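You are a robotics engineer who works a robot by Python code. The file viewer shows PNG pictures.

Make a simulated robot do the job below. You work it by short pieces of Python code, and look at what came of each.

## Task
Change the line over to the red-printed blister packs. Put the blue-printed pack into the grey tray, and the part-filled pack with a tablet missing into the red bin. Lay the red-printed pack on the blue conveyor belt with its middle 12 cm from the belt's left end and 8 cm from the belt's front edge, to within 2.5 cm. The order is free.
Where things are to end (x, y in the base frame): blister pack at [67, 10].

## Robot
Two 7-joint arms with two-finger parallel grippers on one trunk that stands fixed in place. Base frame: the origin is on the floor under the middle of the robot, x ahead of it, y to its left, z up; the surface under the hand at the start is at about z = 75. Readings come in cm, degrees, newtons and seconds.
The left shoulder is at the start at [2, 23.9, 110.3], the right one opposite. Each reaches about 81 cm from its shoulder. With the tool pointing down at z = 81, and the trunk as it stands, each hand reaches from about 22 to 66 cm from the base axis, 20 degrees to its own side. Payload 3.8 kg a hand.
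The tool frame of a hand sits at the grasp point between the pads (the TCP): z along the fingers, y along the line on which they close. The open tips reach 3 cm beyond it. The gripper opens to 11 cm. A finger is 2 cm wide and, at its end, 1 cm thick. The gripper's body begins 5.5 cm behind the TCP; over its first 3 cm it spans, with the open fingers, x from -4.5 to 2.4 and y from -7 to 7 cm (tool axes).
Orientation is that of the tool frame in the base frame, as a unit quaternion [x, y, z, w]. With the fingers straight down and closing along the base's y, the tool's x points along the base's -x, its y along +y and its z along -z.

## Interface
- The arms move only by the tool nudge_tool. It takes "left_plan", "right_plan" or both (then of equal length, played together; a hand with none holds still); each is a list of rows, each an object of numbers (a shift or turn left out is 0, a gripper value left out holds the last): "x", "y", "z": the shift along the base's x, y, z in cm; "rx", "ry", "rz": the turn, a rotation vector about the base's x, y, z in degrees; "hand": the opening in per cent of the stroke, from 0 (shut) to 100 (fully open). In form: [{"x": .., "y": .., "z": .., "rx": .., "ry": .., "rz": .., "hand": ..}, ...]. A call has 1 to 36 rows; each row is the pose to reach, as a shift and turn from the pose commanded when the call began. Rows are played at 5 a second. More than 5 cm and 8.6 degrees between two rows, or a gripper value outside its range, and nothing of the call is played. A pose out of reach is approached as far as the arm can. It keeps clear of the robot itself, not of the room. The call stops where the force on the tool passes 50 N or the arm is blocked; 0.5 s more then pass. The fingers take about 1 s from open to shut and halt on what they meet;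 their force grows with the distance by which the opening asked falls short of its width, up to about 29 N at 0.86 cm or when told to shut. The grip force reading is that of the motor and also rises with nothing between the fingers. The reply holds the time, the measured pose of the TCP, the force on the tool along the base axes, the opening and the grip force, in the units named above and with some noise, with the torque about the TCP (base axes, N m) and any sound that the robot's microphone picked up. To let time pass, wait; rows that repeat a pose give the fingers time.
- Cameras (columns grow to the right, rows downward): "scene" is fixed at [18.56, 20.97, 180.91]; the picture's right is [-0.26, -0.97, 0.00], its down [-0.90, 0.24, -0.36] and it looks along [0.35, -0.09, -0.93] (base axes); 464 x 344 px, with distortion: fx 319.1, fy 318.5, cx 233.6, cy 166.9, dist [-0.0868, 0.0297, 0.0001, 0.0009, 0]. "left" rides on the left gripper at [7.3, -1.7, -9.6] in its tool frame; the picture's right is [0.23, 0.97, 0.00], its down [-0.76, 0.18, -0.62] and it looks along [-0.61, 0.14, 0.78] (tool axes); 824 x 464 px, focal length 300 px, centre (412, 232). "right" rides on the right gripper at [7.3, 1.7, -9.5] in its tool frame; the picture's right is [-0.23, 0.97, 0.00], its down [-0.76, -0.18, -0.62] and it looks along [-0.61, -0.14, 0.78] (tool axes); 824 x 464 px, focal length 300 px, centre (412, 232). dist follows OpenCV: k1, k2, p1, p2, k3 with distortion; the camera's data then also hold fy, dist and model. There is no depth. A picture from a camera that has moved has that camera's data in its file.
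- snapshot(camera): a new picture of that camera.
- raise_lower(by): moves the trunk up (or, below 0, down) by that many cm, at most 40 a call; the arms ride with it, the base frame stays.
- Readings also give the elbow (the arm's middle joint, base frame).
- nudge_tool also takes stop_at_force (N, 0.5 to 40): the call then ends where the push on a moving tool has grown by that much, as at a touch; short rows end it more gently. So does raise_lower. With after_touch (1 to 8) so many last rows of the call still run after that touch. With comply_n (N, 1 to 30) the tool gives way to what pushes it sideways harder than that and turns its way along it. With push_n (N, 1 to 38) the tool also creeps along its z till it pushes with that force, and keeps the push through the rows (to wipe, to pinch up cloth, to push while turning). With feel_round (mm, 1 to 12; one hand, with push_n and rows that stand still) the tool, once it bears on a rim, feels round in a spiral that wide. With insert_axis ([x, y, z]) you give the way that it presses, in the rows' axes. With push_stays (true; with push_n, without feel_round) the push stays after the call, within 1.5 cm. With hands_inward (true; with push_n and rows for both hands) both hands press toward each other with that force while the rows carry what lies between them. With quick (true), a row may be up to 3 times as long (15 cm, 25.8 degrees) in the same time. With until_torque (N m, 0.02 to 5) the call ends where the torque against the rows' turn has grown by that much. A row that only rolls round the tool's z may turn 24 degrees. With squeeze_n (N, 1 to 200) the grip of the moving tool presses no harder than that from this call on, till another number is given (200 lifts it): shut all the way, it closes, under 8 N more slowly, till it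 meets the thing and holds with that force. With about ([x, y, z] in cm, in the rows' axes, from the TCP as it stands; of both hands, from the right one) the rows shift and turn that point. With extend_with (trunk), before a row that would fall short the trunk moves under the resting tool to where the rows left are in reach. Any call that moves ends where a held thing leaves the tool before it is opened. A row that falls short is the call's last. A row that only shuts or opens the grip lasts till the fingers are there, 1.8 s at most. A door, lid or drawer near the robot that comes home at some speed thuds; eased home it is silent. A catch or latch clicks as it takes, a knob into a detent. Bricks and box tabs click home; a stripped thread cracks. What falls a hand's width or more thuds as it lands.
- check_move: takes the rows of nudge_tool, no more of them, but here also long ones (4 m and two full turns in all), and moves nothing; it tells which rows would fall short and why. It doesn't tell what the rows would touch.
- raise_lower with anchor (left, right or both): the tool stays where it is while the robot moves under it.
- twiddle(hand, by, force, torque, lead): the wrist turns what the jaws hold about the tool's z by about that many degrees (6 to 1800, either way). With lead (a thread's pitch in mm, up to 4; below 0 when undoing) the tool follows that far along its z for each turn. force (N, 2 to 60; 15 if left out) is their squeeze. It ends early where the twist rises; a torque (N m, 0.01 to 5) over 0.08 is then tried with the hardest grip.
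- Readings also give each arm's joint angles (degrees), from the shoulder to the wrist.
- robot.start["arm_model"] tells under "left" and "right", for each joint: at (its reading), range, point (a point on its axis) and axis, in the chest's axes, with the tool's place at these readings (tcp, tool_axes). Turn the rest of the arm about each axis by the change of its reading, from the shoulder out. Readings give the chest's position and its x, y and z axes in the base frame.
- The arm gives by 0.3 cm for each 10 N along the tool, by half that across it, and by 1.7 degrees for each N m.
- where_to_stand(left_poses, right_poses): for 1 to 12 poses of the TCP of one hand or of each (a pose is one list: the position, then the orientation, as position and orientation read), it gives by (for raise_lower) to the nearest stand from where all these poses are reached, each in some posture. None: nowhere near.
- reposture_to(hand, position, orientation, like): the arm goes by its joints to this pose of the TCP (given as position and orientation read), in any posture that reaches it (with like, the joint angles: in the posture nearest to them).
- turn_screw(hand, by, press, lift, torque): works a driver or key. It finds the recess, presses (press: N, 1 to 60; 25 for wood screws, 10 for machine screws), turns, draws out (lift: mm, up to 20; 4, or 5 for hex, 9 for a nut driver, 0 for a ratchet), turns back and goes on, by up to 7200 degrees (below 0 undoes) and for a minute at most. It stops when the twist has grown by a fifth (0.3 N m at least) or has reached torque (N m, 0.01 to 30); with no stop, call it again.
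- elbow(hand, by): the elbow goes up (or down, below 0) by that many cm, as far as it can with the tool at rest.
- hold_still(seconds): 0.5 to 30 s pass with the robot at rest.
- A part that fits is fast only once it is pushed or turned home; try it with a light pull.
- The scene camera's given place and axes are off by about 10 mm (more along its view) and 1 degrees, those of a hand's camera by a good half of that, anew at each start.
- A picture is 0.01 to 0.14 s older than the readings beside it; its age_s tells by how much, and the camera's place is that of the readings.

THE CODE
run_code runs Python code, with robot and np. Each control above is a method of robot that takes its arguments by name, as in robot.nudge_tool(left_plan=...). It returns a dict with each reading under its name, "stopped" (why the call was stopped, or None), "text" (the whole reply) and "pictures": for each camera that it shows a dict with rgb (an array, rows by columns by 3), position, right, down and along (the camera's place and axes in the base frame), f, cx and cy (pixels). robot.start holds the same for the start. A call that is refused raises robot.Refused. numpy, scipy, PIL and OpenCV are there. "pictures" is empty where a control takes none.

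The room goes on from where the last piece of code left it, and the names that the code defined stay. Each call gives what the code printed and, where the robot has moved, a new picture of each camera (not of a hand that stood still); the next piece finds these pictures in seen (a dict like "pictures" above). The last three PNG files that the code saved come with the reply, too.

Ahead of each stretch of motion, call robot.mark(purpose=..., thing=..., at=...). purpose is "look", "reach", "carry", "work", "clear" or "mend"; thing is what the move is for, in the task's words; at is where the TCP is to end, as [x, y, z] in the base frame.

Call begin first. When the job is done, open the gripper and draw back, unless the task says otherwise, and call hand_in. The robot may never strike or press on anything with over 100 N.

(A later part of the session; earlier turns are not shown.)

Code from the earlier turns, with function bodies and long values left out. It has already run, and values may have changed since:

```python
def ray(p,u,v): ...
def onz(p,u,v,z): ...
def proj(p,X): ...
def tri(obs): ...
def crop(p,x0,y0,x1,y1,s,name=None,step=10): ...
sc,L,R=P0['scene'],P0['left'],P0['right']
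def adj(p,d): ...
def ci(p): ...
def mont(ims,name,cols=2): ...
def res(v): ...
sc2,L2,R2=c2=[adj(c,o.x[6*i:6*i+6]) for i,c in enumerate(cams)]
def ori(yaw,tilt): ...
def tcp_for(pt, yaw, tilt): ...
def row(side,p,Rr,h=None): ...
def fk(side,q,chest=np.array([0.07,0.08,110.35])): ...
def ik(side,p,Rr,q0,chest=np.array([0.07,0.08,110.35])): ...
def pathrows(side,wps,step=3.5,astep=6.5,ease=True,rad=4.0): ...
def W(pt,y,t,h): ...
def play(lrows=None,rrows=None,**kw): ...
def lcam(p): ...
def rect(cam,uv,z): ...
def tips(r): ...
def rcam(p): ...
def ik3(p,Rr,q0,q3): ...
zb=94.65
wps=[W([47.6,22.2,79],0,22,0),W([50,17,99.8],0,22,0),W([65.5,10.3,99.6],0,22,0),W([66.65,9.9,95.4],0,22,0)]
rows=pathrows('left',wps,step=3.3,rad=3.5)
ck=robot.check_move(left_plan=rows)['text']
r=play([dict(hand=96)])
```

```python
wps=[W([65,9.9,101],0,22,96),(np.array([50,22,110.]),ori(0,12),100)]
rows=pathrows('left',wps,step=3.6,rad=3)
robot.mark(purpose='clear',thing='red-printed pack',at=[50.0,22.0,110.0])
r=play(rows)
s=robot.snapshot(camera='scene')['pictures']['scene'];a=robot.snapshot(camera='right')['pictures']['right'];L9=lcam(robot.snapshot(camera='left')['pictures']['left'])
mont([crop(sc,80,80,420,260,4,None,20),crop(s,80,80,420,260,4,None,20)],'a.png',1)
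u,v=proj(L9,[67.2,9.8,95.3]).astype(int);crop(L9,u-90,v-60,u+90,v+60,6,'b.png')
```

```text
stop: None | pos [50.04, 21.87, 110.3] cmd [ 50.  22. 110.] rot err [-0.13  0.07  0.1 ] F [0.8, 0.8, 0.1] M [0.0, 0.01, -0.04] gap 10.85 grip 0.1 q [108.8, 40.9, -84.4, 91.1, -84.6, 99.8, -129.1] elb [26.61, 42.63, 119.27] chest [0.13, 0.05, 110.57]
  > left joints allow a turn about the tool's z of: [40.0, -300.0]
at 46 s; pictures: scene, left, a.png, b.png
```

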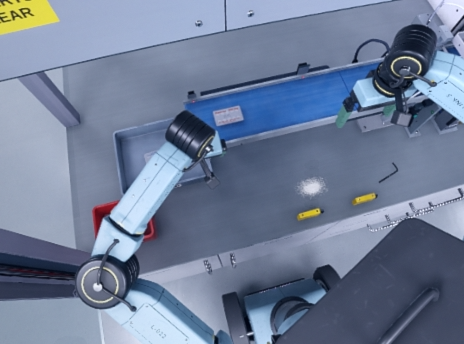

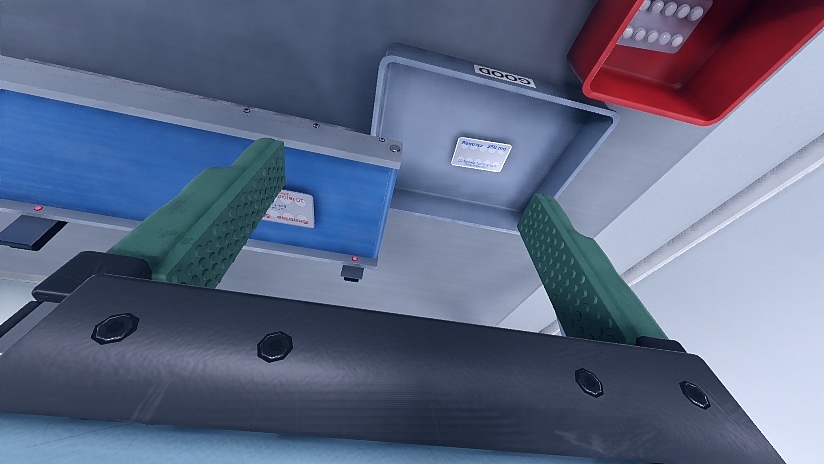

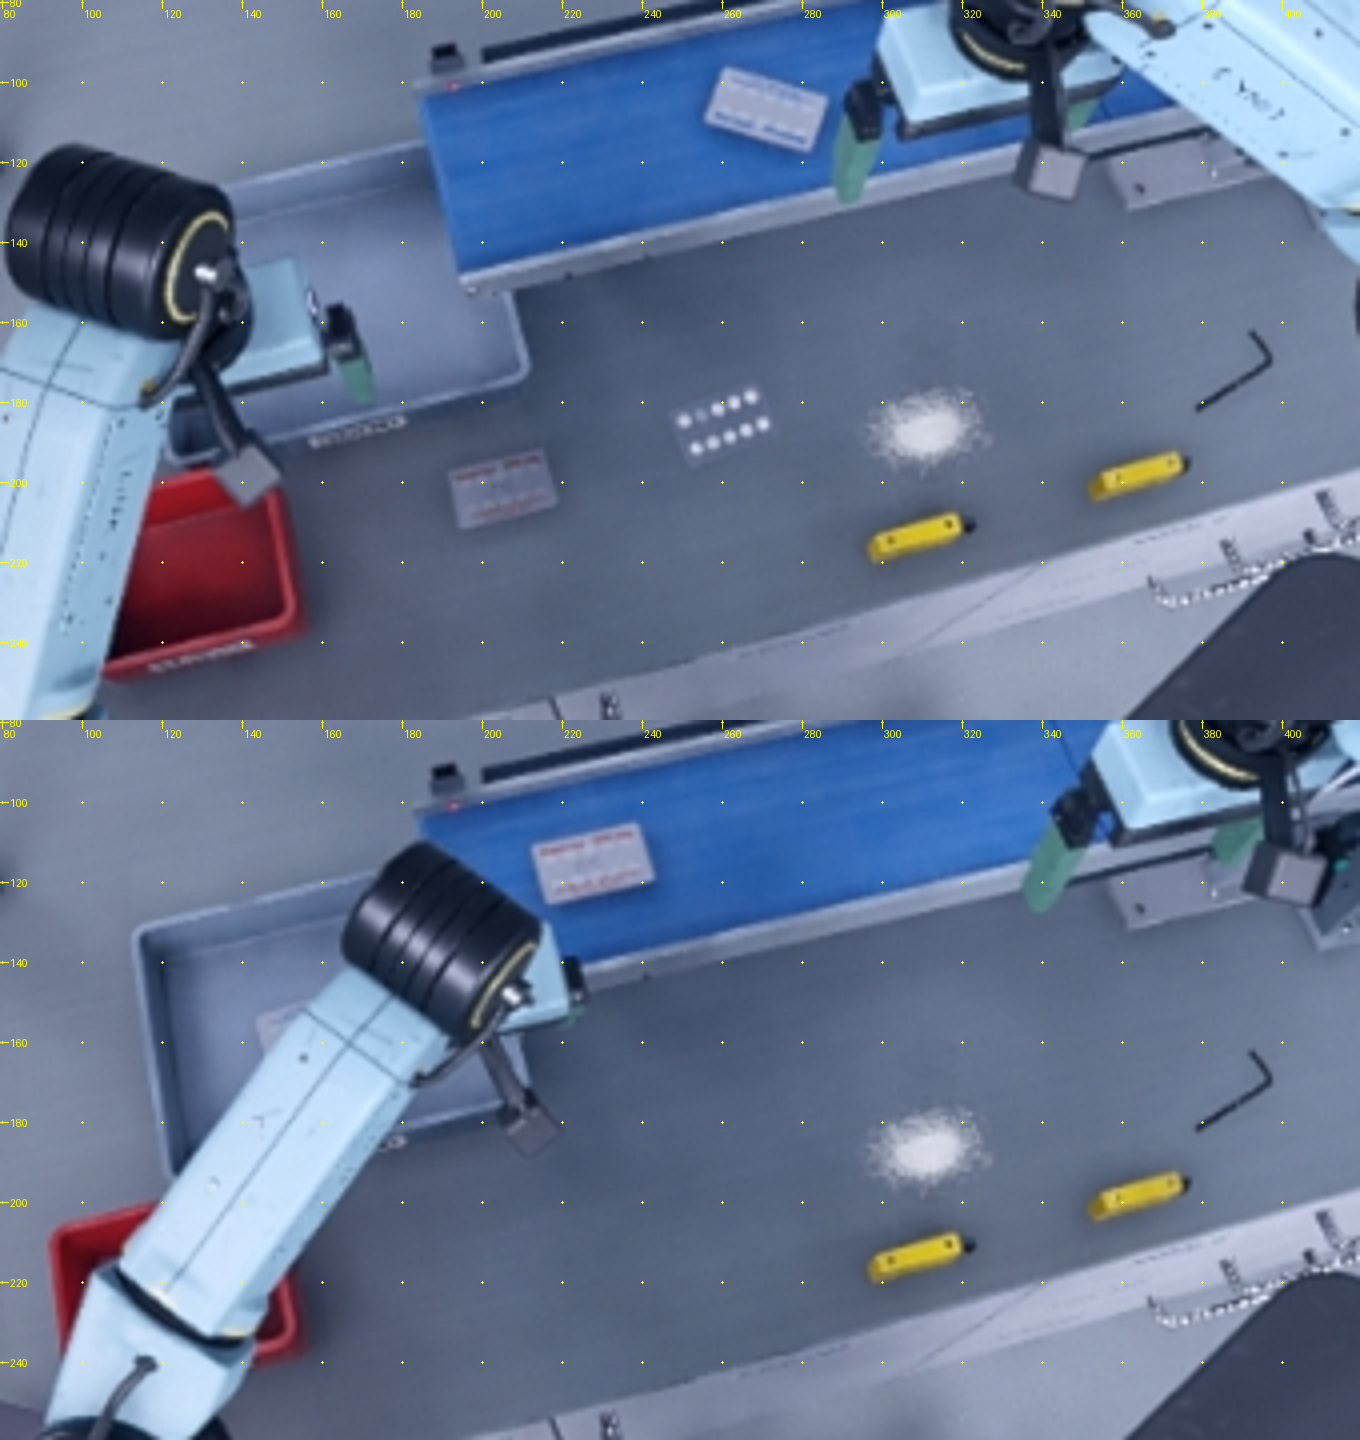

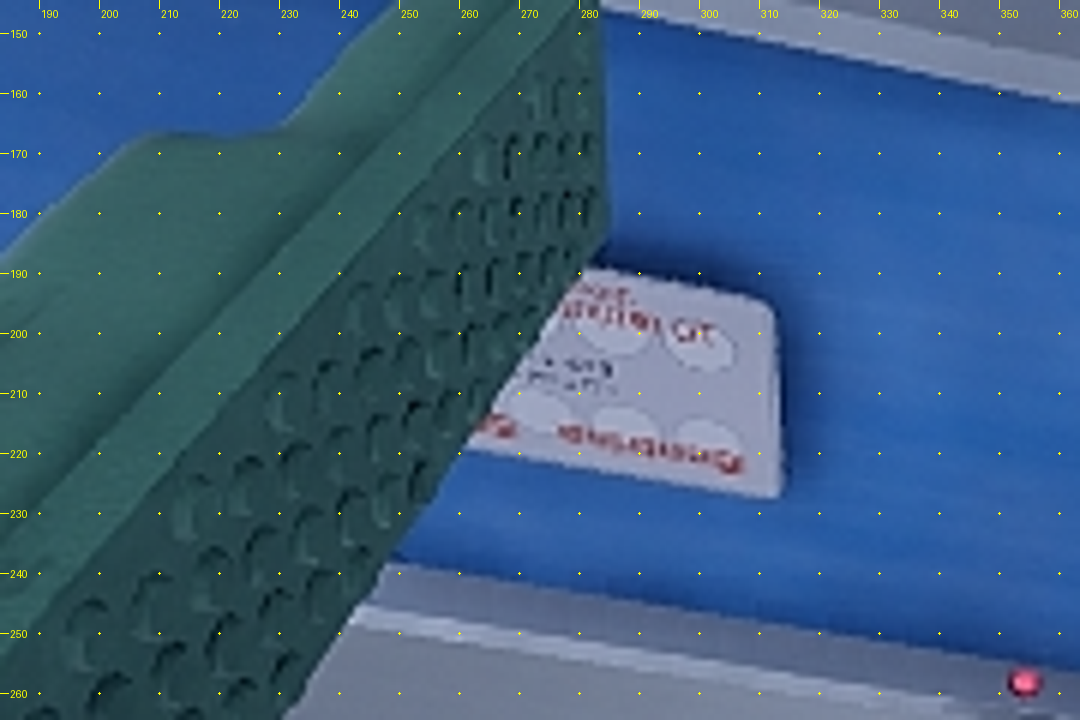

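```python
rect(sc2,[(243.2,119.5),(216,125.8),(212,111.3),(239,105)],95.3)
print(onz(L9,312.5,194.5,95.3).round(1),onz(L9,314,228,95.3).round(1),'belt corner',onz(L9,396,168,94.65).round(1))
```

```text
z 95.3 c [67.25  9.69 95.3 ] len 8.47 8.59 wid 5.29 5.22 yaw 0.1
[64.4 13.9 95.3] [69.8 13.9 95.3] belt corner [59.6 21.6 94.6]
at 46 s; pictures: none, as the robot has not moved
```

Request:
hand_in()

```text
Handed in.
```

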